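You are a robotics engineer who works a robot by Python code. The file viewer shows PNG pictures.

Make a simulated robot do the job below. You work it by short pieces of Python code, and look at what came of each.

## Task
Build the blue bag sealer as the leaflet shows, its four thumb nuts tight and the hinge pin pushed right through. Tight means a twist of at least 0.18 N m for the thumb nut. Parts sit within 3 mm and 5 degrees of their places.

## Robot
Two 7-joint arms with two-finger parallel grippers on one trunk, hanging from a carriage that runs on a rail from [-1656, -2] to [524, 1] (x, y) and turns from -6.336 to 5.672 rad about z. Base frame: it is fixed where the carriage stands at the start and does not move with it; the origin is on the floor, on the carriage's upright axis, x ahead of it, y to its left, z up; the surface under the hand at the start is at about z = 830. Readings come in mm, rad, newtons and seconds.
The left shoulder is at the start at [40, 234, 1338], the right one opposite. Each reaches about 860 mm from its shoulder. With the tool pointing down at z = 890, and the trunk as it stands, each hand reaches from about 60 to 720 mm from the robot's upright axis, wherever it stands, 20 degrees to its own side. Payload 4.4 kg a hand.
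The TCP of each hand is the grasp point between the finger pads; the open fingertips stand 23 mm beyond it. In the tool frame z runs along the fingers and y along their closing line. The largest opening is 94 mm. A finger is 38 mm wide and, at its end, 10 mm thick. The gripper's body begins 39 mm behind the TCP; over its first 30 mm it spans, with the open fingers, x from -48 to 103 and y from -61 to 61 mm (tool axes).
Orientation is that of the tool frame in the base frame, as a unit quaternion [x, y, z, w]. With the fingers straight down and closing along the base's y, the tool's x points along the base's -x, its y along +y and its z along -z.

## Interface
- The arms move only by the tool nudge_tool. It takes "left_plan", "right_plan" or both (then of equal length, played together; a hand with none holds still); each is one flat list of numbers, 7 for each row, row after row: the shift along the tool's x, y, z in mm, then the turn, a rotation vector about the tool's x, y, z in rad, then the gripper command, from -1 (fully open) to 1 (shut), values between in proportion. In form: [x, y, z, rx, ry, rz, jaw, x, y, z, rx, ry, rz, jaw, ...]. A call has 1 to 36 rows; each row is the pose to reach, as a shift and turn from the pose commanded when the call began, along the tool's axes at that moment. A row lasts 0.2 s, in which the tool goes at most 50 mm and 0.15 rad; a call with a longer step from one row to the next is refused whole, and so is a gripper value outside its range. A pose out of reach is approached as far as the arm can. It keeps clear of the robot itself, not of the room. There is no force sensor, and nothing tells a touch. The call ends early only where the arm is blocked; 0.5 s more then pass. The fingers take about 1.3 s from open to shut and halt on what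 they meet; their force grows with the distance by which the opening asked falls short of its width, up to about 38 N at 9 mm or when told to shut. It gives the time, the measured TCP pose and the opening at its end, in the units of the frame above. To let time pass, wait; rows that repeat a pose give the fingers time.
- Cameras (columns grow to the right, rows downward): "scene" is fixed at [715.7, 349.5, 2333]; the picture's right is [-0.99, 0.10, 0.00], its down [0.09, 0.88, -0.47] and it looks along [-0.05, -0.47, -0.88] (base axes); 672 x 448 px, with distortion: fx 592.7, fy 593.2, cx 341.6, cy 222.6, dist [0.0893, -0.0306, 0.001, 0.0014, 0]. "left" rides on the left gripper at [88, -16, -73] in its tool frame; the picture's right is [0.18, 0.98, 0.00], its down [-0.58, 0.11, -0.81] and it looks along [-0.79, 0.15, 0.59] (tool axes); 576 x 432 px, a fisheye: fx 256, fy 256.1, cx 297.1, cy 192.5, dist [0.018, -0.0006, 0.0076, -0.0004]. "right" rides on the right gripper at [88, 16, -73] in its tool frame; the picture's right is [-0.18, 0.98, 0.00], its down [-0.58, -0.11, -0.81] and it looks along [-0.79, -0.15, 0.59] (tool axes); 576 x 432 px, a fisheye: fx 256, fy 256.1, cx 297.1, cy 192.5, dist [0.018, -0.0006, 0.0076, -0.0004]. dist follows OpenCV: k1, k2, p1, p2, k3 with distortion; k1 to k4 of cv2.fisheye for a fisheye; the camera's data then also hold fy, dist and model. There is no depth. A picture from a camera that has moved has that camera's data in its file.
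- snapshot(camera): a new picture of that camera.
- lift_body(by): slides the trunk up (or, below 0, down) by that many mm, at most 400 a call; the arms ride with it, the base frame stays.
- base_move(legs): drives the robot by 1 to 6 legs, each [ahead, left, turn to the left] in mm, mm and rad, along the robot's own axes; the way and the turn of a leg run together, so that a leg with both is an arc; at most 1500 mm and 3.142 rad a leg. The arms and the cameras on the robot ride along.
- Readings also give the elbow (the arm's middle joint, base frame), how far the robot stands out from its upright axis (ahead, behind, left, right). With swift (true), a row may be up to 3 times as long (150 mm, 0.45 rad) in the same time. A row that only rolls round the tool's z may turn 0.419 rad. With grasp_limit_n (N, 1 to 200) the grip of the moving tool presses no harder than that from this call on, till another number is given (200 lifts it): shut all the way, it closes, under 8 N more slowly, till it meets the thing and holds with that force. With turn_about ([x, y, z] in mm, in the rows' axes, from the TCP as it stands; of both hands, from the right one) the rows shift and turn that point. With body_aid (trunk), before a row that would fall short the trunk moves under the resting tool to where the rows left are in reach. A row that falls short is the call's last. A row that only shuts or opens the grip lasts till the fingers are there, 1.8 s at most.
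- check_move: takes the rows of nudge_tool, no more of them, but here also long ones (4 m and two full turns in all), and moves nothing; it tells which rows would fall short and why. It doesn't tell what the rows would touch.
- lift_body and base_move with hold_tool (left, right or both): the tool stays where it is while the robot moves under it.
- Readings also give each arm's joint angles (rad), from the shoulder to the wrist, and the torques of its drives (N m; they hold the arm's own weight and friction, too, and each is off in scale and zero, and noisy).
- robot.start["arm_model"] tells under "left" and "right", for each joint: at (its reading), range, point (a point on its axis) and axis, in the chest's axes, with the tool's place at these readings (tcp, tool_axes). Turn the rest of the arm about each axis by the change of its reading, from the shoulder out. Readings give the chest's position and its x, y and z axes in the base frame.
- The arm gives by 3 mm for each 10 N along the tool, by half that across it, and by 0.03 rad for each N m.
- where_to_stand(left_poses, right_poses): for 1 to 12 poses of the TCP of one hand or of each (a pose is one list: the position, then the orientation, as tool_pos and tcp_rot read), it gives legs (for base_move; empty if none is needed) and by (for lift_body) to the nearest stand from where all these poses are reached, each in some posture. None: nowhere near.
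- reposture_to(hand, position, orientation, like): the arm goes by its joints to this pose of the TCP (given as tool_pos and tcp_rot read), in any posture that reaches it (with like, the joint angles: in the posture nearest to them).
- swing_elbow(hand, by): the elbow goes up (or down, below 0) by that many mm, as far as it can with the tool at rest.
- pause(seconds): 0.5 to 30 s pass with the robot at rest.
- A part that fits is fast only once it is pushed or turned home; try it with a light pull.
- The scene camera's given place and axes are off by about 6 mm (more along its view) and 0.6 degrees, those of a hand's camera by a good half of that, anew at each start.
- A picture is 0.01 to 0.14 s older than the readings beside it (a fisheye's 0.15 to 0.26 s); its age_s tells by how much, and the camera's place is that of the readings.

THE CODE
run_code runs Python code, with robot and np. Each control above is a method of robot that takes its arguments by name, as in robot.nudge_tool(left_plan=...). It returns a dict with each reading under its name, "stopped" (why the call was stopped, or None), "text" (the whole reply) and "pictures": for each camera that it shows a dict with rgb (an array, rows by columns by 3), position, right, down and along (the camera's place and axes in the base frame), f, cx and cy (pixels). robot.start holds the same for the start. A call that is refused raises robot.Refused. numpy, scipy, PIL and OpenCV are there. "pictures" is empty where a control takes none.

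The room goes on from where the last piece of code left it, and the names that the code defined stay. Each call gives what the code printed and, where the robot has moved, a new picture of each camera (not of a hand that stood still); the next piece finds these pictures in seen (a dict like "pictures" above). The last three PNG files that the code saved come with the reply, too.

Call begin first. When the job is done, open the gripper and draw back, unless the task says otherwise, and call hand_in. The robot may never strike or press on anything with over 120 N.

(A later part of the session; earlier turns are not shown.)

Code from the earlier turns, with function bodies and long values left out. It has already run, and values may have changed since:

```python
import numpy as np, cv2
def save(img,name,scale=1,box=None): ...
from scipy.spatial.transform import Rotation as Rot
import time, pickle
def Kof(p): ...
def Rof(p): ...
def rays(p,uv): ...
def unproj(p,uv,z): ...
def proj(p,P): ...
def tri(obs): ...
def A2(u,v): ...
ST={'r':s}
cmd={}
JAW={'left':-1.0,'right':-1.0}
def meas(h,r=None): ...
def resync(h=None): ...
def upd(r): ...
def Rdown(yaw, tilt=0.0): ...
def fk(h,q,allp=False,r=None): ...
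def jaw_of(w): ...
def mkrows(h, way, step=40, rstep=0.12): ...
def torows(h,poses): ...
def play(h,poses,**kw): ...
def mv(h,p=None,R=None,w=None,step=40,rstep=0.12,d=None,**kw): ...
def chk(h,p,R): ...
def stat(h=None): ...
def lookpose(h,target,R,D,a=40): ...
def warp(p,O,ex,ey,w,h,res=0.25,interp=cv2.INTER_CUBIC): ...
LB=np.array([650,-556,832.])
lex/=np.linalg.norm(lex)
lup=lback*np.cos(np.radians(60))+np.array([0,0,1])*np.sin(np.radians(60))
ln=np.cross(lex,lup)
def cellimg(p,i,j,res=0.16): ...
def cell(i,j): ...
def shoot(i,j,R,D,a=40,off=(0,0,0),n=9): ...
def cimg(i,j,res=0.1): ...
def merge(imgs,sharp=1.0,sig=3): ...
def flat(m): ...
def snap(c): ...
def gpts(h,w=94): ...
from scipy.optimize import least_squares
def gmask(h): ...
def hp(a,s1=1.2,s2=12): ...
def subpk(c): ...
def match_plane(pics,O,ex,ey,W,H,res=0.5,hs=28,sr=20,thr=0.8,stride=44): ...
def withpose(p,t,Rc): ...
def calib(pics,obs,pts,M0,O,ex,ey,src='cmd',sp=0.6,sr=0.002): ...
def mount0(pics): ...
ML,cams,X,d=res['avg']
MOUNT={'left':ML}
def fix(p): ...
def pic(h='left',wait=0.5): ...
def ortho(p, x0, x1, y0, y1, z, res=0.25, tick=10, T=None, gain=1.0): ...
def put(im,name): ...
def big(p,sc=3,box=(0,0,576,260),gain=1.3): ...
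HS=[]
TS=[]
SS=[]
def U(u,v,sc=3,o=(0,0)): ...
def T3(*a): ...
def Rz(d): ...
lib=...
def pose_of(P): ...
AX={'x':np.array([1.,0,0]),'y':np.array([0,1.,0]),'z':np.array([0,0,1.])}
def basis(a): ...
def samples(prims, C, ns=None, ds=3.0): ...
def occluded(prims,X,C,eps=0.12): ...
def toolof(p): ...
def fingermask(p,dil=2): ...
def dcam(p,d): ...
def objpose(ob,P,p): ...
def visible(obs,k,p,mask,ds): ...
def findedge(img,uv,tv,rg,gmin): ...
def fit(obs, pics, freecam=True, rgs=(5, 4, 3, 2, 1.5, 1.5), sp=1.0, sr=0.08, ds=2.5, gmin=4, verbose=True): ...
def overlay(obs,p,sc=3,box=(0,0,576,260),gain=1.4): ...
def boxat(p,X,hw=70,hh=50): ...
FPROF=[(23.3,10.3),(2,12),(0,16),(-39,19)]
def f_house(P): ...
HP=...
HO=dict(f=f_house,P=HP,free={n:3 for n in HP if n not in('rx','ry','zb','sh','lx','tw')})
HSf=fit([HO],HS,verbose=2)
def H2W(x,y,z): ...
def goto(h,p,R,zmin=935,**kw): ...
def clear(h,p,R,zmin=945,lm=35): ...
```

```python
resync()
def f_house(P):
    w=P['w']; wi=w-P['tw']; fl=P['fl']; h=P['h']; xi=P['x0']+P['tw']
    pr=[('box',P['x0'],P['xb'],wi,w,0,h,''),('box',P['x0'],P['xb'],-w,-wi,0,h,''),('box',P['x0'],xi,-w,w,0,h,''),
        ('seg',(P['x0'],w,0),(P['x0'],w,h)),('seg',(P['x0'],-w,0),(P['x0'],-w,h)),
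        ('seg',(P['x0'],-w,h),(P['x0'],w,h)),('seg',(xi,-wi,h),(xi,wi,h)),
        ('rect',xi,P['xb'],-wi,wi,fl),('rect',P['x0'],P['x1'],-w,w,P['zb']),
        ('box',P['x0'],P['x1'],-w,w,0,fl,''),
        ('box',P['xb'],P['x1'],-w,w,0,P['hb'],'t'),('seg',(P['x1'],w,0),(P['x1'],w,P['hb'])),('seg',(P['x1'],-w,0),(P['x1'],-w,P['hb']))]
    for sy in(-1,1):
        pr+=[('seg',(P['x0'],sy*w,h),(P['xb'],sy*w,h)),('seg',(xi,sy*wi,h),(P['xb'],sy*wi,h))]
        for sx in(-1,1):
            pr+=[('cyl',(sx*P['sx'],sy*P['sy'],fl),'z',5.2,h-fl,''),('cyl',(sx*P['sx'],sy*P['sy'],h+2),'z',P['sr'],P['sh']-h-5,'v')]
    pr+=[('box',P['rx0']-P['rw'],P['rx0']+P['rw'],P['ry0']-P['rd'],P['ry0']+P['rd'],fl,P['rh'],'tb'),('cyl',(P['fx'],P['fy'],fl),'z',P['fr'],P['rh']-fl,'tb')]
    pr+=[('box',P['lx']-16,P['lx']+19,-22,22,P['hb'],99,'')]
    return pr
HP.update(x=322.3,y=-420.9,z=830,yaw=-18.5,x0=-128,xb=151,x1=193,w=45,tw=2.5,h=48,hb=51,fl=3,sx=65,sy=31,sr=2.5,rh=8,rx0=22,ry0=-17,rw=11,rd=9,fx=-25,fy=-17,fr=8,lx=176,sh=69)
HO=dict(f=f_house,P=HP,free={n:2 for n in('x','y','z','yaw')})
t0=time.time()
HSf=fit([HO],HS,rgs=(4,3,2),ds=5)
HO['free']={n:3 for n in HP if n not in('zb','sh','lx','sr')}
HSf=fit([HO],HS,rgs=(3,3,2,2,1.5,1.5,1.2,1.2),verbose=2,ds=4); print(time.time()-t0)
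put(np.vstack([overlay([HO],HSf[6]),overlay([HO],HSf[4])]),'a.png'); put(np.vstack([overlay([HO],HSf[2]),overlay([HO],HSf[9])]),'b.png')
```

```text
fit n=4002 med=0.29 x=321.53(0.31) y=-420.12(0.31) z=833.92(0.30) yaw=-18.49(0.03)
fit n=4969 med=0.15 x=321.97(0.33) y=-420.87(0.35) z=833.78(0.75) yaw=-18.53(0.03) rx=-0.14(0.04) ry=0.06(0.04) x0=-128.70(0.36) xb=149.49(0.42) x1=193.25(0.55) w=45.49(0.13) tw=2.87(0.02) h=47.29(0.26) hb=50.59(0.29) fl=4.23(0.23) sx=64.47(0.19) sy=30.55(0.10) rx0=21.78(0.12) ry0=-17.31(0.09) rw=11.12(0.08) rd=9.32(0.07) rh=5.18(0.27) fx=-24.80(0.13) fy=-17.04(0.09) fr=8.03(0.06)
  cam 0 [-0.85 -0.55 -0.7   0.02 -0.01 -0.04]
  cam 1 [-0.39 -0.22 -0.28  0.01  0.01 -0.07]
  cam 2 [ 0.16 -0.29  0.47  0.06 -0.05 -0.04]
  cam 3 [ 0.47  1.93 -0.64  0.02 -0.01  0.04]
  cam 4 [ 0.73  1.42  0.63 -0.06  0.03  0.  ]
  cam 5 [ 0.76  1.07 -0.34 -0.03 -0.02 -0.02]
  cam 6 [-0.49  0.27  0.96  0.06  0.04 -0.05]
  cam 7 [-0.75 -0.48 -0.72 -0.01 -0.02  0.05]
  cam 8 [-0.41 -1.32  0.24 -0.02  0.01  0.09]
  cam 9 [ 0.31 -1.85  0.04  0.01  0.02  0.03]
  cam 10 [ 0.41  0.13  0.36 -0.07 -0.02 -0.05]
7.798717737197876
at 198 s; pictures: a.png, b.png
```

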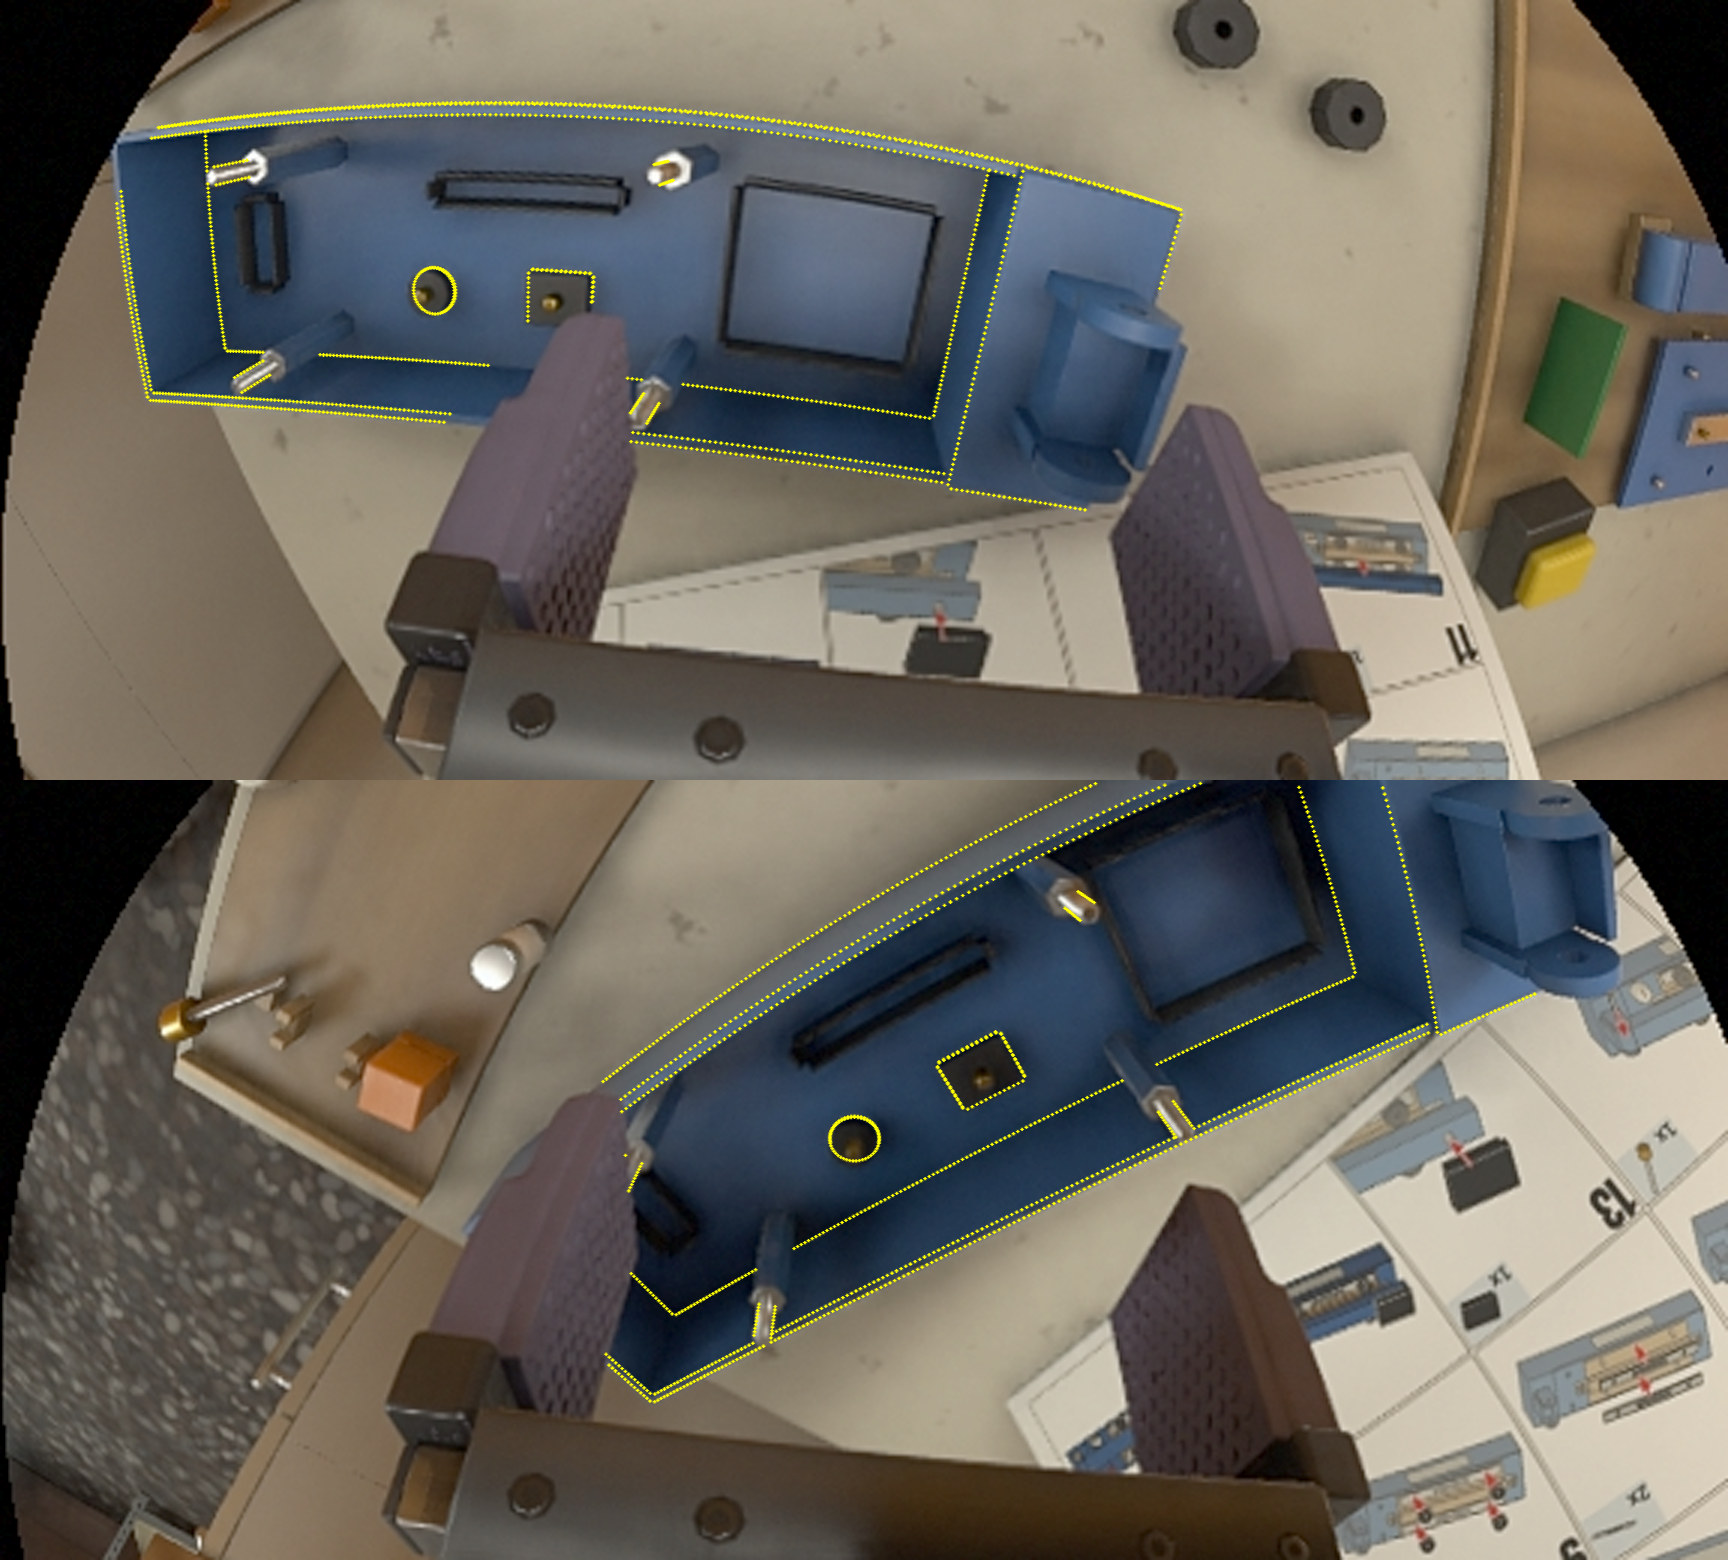

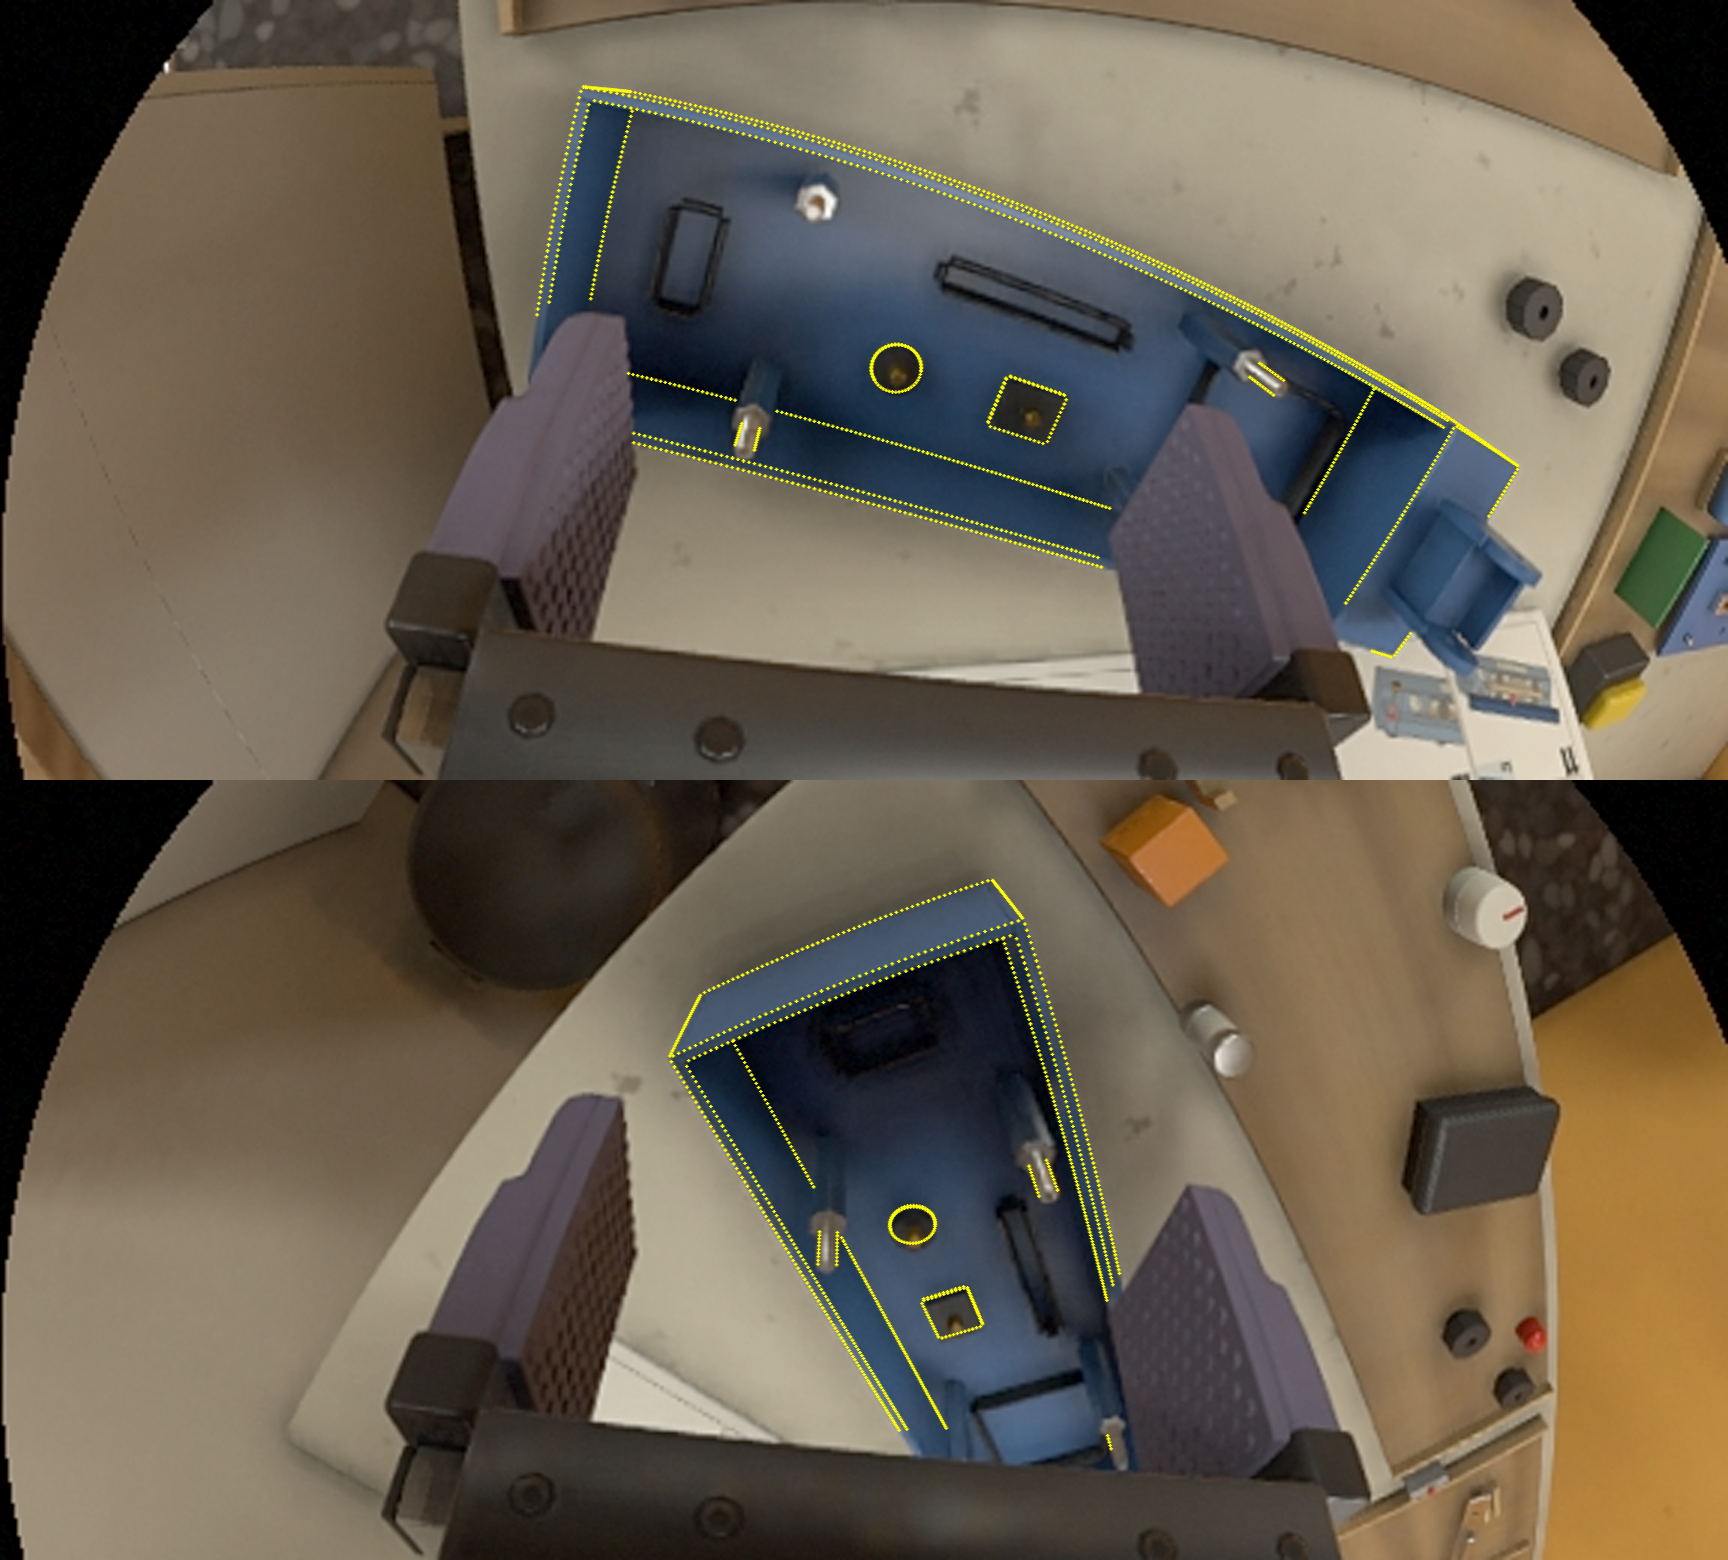

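```python
mv('left',[420,-370,1000],Rdown(-90,25)); mv('left',[560,-370,960],Rdown(-90,25))
FS=[]
for w in (94,60,30,0):
    mv('left',w=w); FS.append(pic(wait=1.0)); print(FS[-1]['w'])
mv('left',w=94)
def f_fing(P):
    pr=[]
    for sy in(-1,1):
        y=sy*(P['w']/2+P['dw'])
        pr+=[('seg',(-P['hw']+3,y,-23),(P['hw']-3,y,-23)),('seg',(-P['hw'],y,-20),(-P['hw'],y,20)),('seg',(P['hw'],y,-20),(P['hw'],y,20))]
    return pr
def draw(im,p,W,sc,box,col=(255,255,0)):
    for u,v in proj(p,W):
        cv2.circle(im,(int(round(((u-box[0]+.5)*sc-.5)*8)),int(round(((v-box[1]+.5)*sc-.5)*8))),9,col,-1,cv2.LINE_AA,3)
ims=[]
for p in FS:
    box=(150,80,450,230); im=np.ascontiguousarray(big(p,5,box,1.6)); t,Rt=toolof(p)
    X=samples(f_fing(dict(w=p['w'],dw=0,hw=19)),None,ds=2)[0]*[1,-1,-1]
    draw(im,p,t+X@Rt.T,5,box); ims.append(im)
put(np.vstack(ims[:2]),'a.png'); put(np.vstack(ims[2:]),'b.png')
```

```text
93.8
60.1
30.2
0.0
at 210 s; pictures: scene, left, a.png, b.png
```

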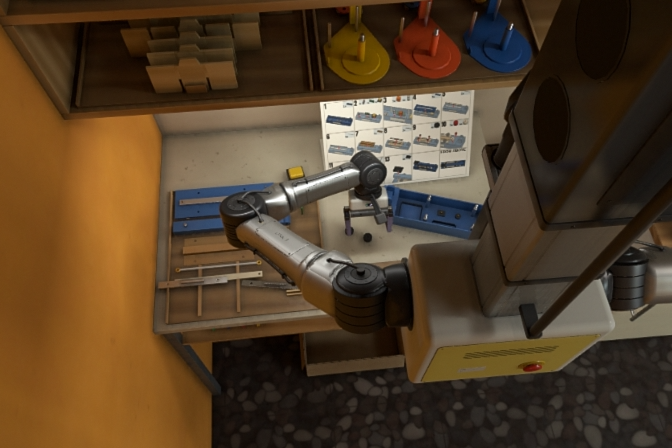

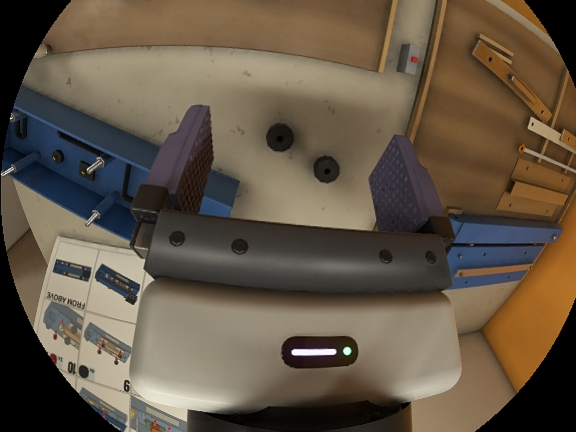

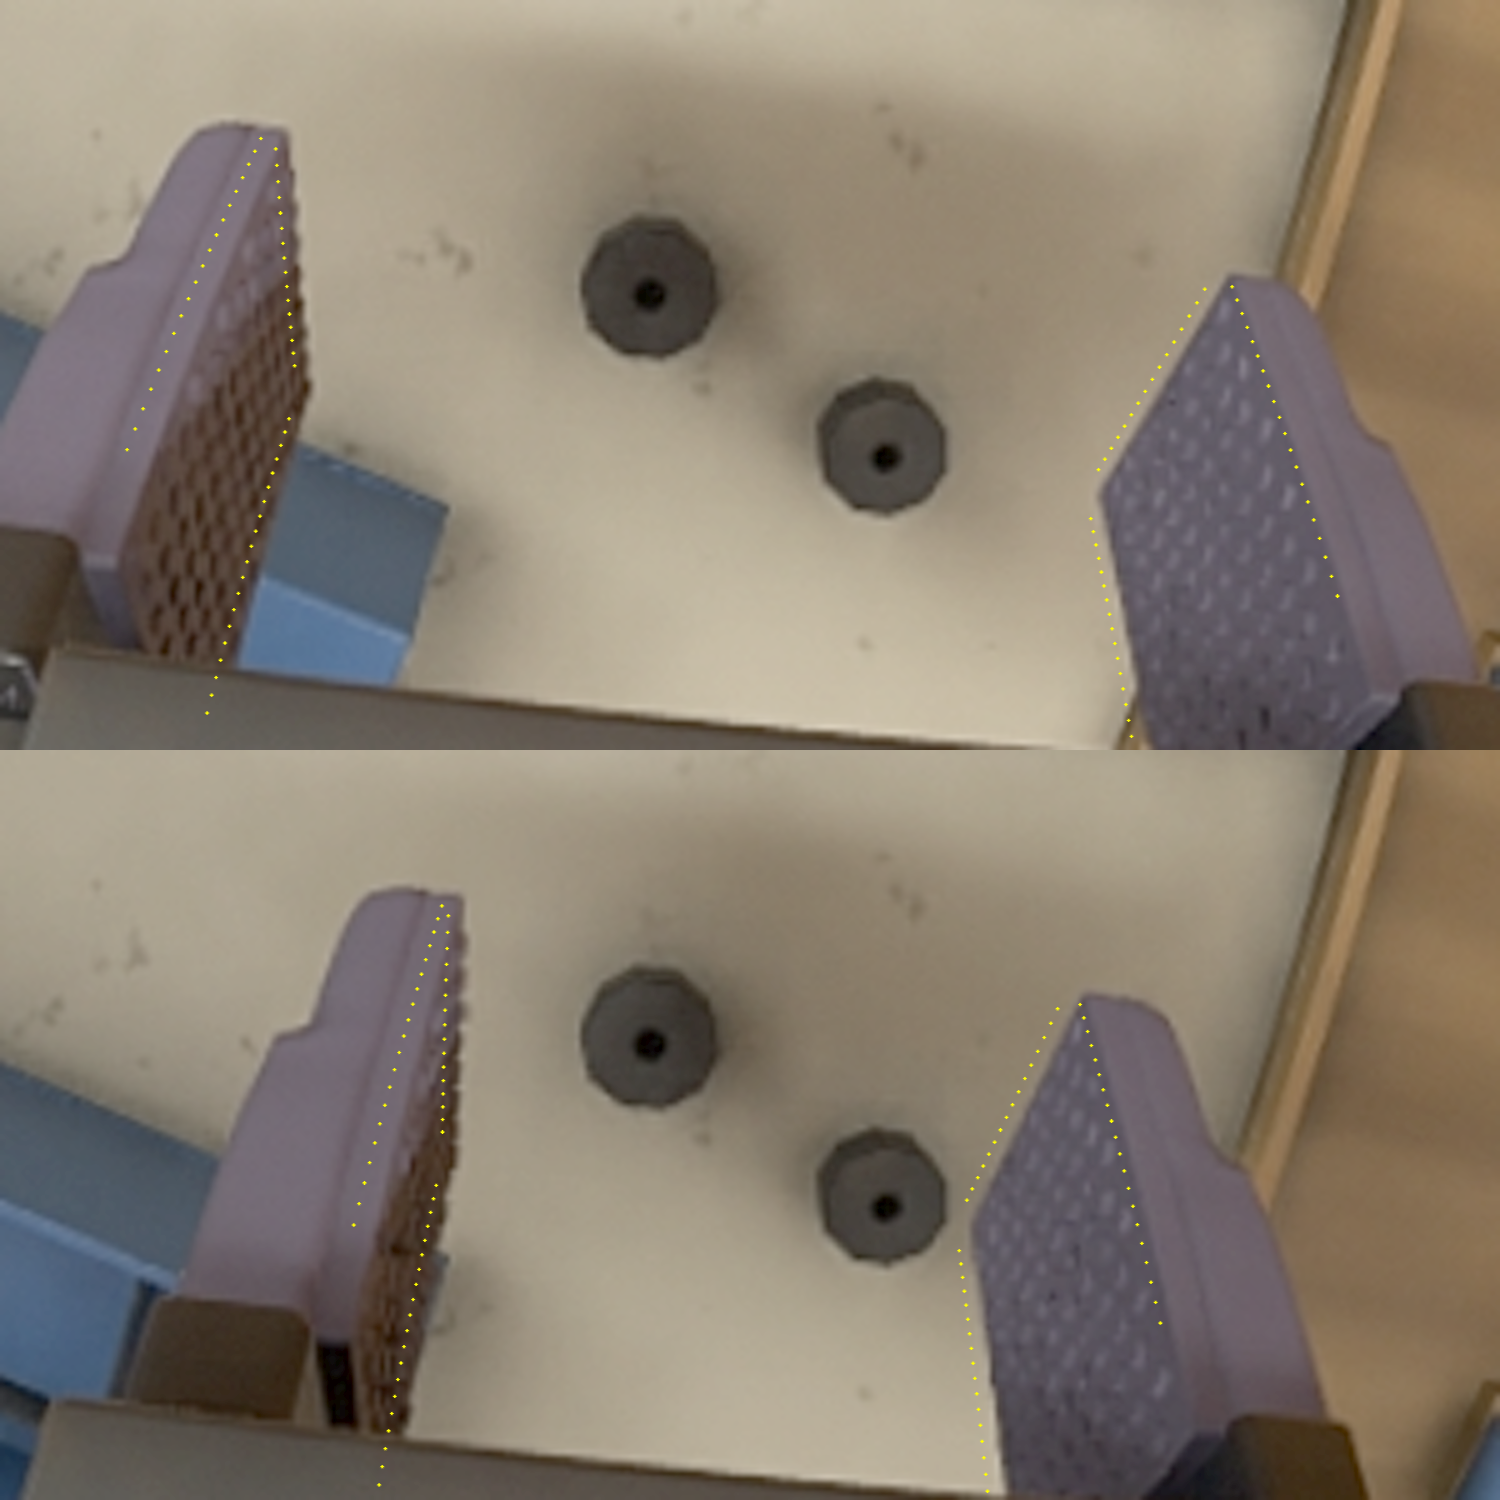

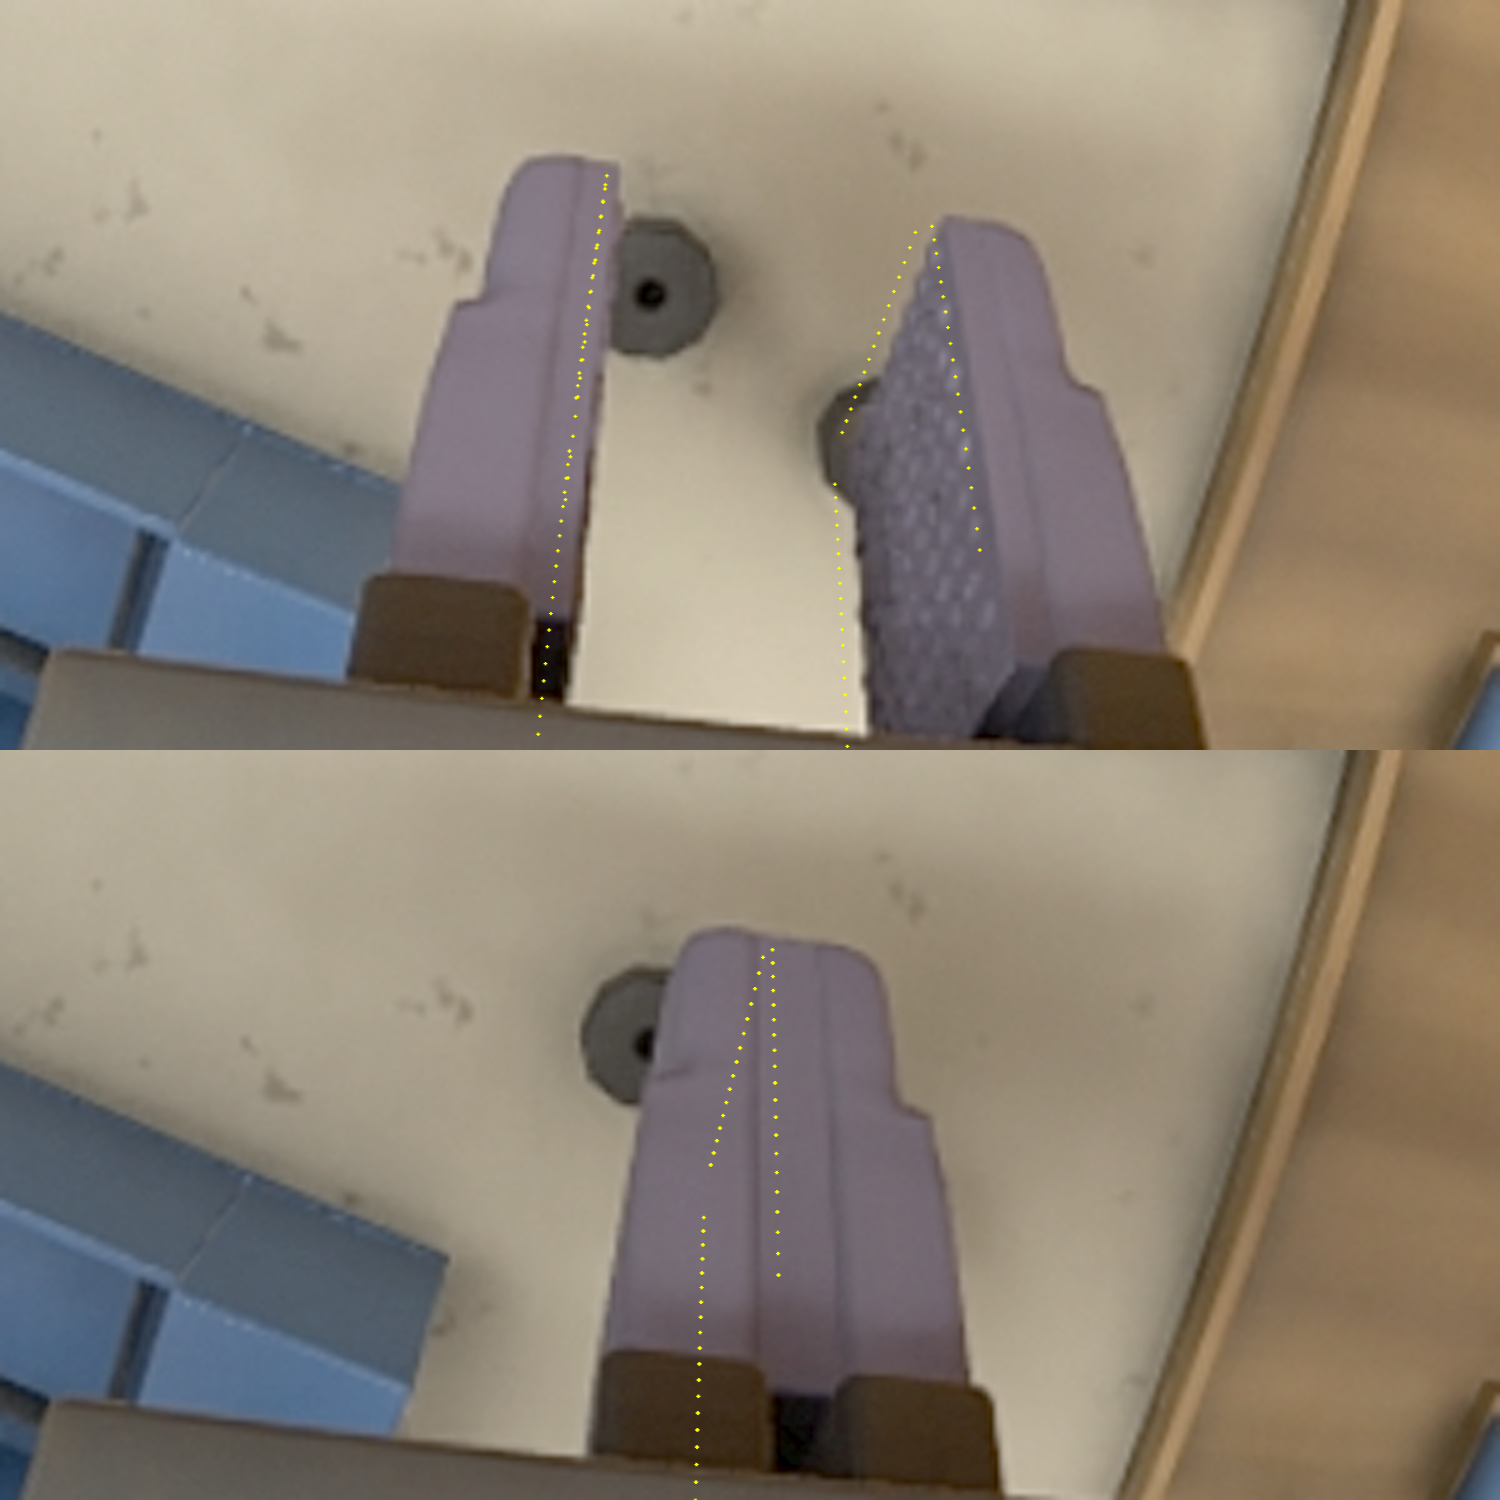

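```python
ob=[(93.8,-1,'n',287,129),(93.8,-1,'f',310,392),(93.8,1,'n',1227,274),(93.8,1,'f',1099,494),(60.1,-1,'n',464,146),(60.1,1,'n',1081,243),(60.1,1,'f',970,475),(30.2,-1,'n',620,163),(30.2,1,'n',941,215),
    (93.8,-1,'u',118,565),(60.1,-1,'u',355,595),(30.2,-1,'u',573,620),(93.8,1,'u',1372,702),(60.1,1,'u',1188,690),(30.2,1,'u',1012,665)]
def ff(x):
    c=withpose(FS[0],x[:3],ML[1]@Rot.from_rotvec(np.radians(x[6:9])).as_matrix()); e=[]
    for w,sy,k,u,v in ob:
        X={'n':(x[5],0,23),'f':(-x[5],0,23),'u':(x[5],0,x[4])}[k]+np.array([0,sy*(w/2+x[3]),0])
        e+=list((proj(c,X)[0]-U(u,v,5,(150,80)))/0.5)
    return np.r_[e,(x[5]-19)/0.3,x[6:9]/0.1]
r_=least_squares(ff,np.r_[ML[0],0,-25,19,0,0,0]); print(r_.x,np.sqrt(np.diag(np.linalg.inv(r_.jac.T@r_.jac)))); print(r_.fun*0.5)
def settle(h='left',t=0.5): upd(robot.pause(seconds=t)); return meas(h)[0]-cmd[h][0]
def tq(h='left'): return np.array(ST['r'][h+'_joint torques'])
def jac(h):
    q=np.array(ST['r'][h+'_joint angles']); P0,R0=fk(h,q); J=np.zeros((6,7))
    for i in range(7):
        d=q.copy(); d[i]+=1e-4; P,R=fk(h,d); J[:3,i]=(P-P0)/1e-4/1000; J[3:,i]=Rot.from_matrix(R@R0.T).as_rotvec()/1e-4
    return J
mv('left',[450,-350,930],Rdown(-108.5),w=20)
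mv('left',[450,-350,875],step=20)
for z in (866,863,860,858,856,854,852,850,856,862):
    mv('left',[450,-350,z],step=10); d=settle(); print(z,d,meas('left')[0][2]-23,tq())
    if z==854: TP=pic(wait=0)
mv('left',[450,-350,900])
```

```text
[ 90.25 -17.32 -75.76   0.45 -28.17  18.42  -0.02   0.03  -0.01] [0.42 0.19 0.49 0.15 0.28 0.14 0.1  0.08 0.06]
[ 0.68 -0.19  0.16  0.29  0.22  0.01 -0.53 -0.07  0.09 -0.15  0.35 -0.05 -0.19  0.08  0.47  0.35  0.13  0.09 -0.26  0.32 -0.59  0.07 -0.23  0.15 -0.57 -0.22
  0.87 -1.05 -0.36  0.42 -0.97 -0.09  0.14 -0.03]
866 [-0.6  0.6 -0.6] 842.4 [18.2   0.35  7.44  4.55 -0.02 -0.06 -0.06]
863 [ 0.1 -0.6  0.5] 840.5 [18.46  0.48  7.43  4.54 -0.08 -0.04 -0.01]
860 [ 0.3 -1.6  0. ] 837.0 [18.03  0.45  7.34  4.76 -0.03  0.03  0.01]
858 [ 2.4 -1.2 -0.3] 834.7 [18.23 -0.21  8.34  5.62 -0.02  0.03 -0.06]
856 [ 0.8 -1.1  1.4] 834.4 [17.9   0.58  7.32  5.48 -0.06 -0.15 -0.05]
854 [ 2.3 -1.1 -0.3] 830.7 [17.61 -0.21  7.36  5.37 -0.11 -0.03  0.01]
852 [-0.5 -1.   0.7] 829.7 [18.28 -0.46  7.15  5.19 -0.01 -0.08 -0.04]
850 [-0.6 -1.   2.6] 829.6 [16.73 -0.18  5.58  3.95 -0.37  0.08  0.07]
856 [ 0.1 -0.8  0.3] 833.3 [17.65  0.35  6.81  5.82 -0.12  0.08  0.  ]
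862 [ 0.2 -0.4  0.4] 839.4 [17.45 -0.7   7.68  4.68  0.07 -0.03 -0.04]
at 224 s; pictures: scene, left
```

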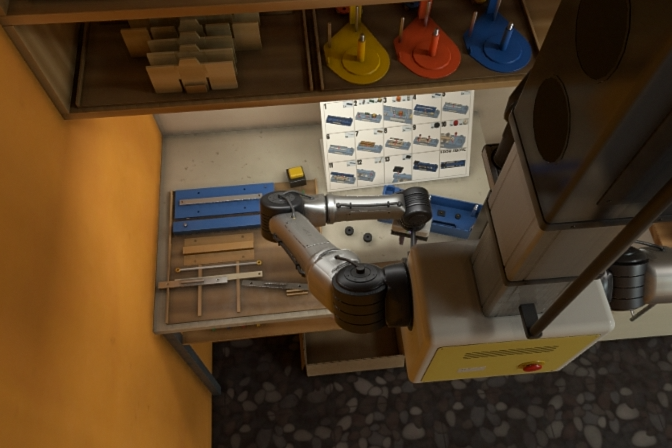

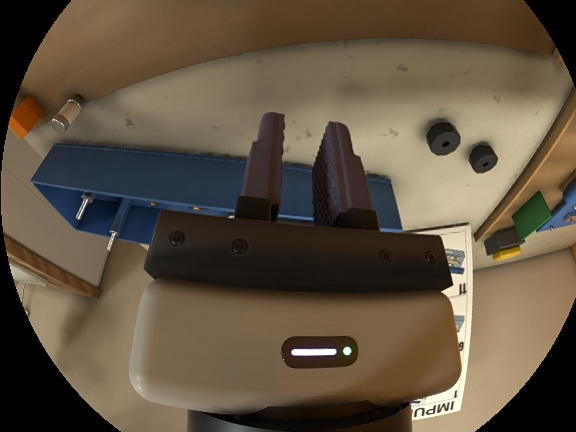

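```python
MOUNT['left']=(np.array([89.9,-17.3,-75.5]),ML[1])
def refix(p):
    t,Rt=p['avg']; h=p['cam']; return withpose(p,t+Rt@MOUNT[h][0],Rt@MOUNT[h][1])
HS=[refix(p) for p in HS]; TS=[refix(p) for p in TS]; SS=[refix(p) for p in SS]; TP=refix(TP)
FPROF=[(23.3,8),(21,10.3),(3,11),(2,14.5),(-27,16),(-39,17)]
HO['free']={n:3 for n in('x','y','z','yaw')}; fit([HO],HS,rgs=(3,2,2),ds=5)
HO['free']={n:3 for n in HP if n not in('zb','sh','lx','sr','rx','ry')}; HP['rx']=HP['ry']=0
HSf=fit([HO],HS,rgs=(2,2,1.5,1.5,1.2,1.2),verbose=2,ds=4)
h0,h1,h2,h3=HSf[:4]
print(T3((h0,(985,140)),(h1,(1218,288)),(h2,(1386,329)),(HSf[6],(996,105))))
print(T3((h0,(190,259)),(h1,(372,334)),(HSf[9],(627,1082-780))))
TH=pose_of(HP)
for z in (4.2,):
    put(np.vstack([ortho(HSf[k],-120,150,-35,35,z,0.16,T=TH,gain=1.8) for k in (1,2,6)]),'a.png')
    put(np.vstack([ortho(HSf[k],-120,150,-35,35,z,0.16,T=TH,gain=1.8) for k in (0,4,10)]),'b.png')
for k in (0,1,2,4,6,10): print(k,TH[1].T@(HSf[k]['position']-TH[0]))
```

```text
fit n=4090 med=0.16 x=320.54(0.31) y=-419.78(0.31) z=834.71(0.31) yaw=-18.52(0.03)
fit n=5062 med=0.15 x=320.64(0.32) y=-419.85(0.34) z=834.05(0.75) yaw=-18.51(0.03) x0=-129.28(0.36) xb=150.01(0.42) x1=193.96(0.55) w=45.68(0.13) tw=2.87(0.02) h=47.19(0.25) hb=50.44(0.28) fl=4.07(0.22) sx=64.74(0.19) sy=30.72(0.10) rx0=21.82(0.12) ry0=-17.41(0.09) rw=11.17(0.08) rd=9.37(0.07) rh=5.00(0.27) fx=-24.98(0.13) fy=-17.14(0.09) fr=8.08(0.06)
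  cam 0 [-0.07 -0.68 -0.79  0.05 -0.04 -0.03]
  cam 1 [ 0.05 -0.31 -0.44  0.05 -0.03 -0.06]
  cam 2 [ 0.14 -0.47  0.35  0.06 -0.07 -0.03]
  cam 3 [ 0.52  1.32 -0.39  0.03 -0.02  0.04]
  cam 4 [-0.55  0.34  0.6  -0.06  0.04 -0.01]
  cam 5 [-0.15  0.03 -0.34 -0.05 -0.02 -0.02]
  cam 6 [-0.18 -0.3   0.92  0.06  0.   -0.04]
  cam 7 [ 0.01  0.68 -0.57  0.04 -0.05  0.05]
  cam 8 [-0.12  0.2   0.27  0.04 -0.02  0.11]
  cam 9 [ 0.38 -0.5   0.08  0.05 -0.01  0.04]
  cam 10 [-0.04 -0.3   0.39 -0.05 -0.04 -0.05]
(array([ 482.17, -407.73,  828.96]), np.float64(0.4))
(array([ 187.66, -464.28,  828.83]), np.float64(0.2))
0 [115.97  26.01 245.53]
1 [ 20.8   23.85 245.78]
2 [-63.49  51.87 243.11]
4 [ 41.    79.33 230.71]
6 [106.33  47.7  245.49]
10 [-121.51   69.14  234.46]
at 224 s; pictures: a.png, b.png
```

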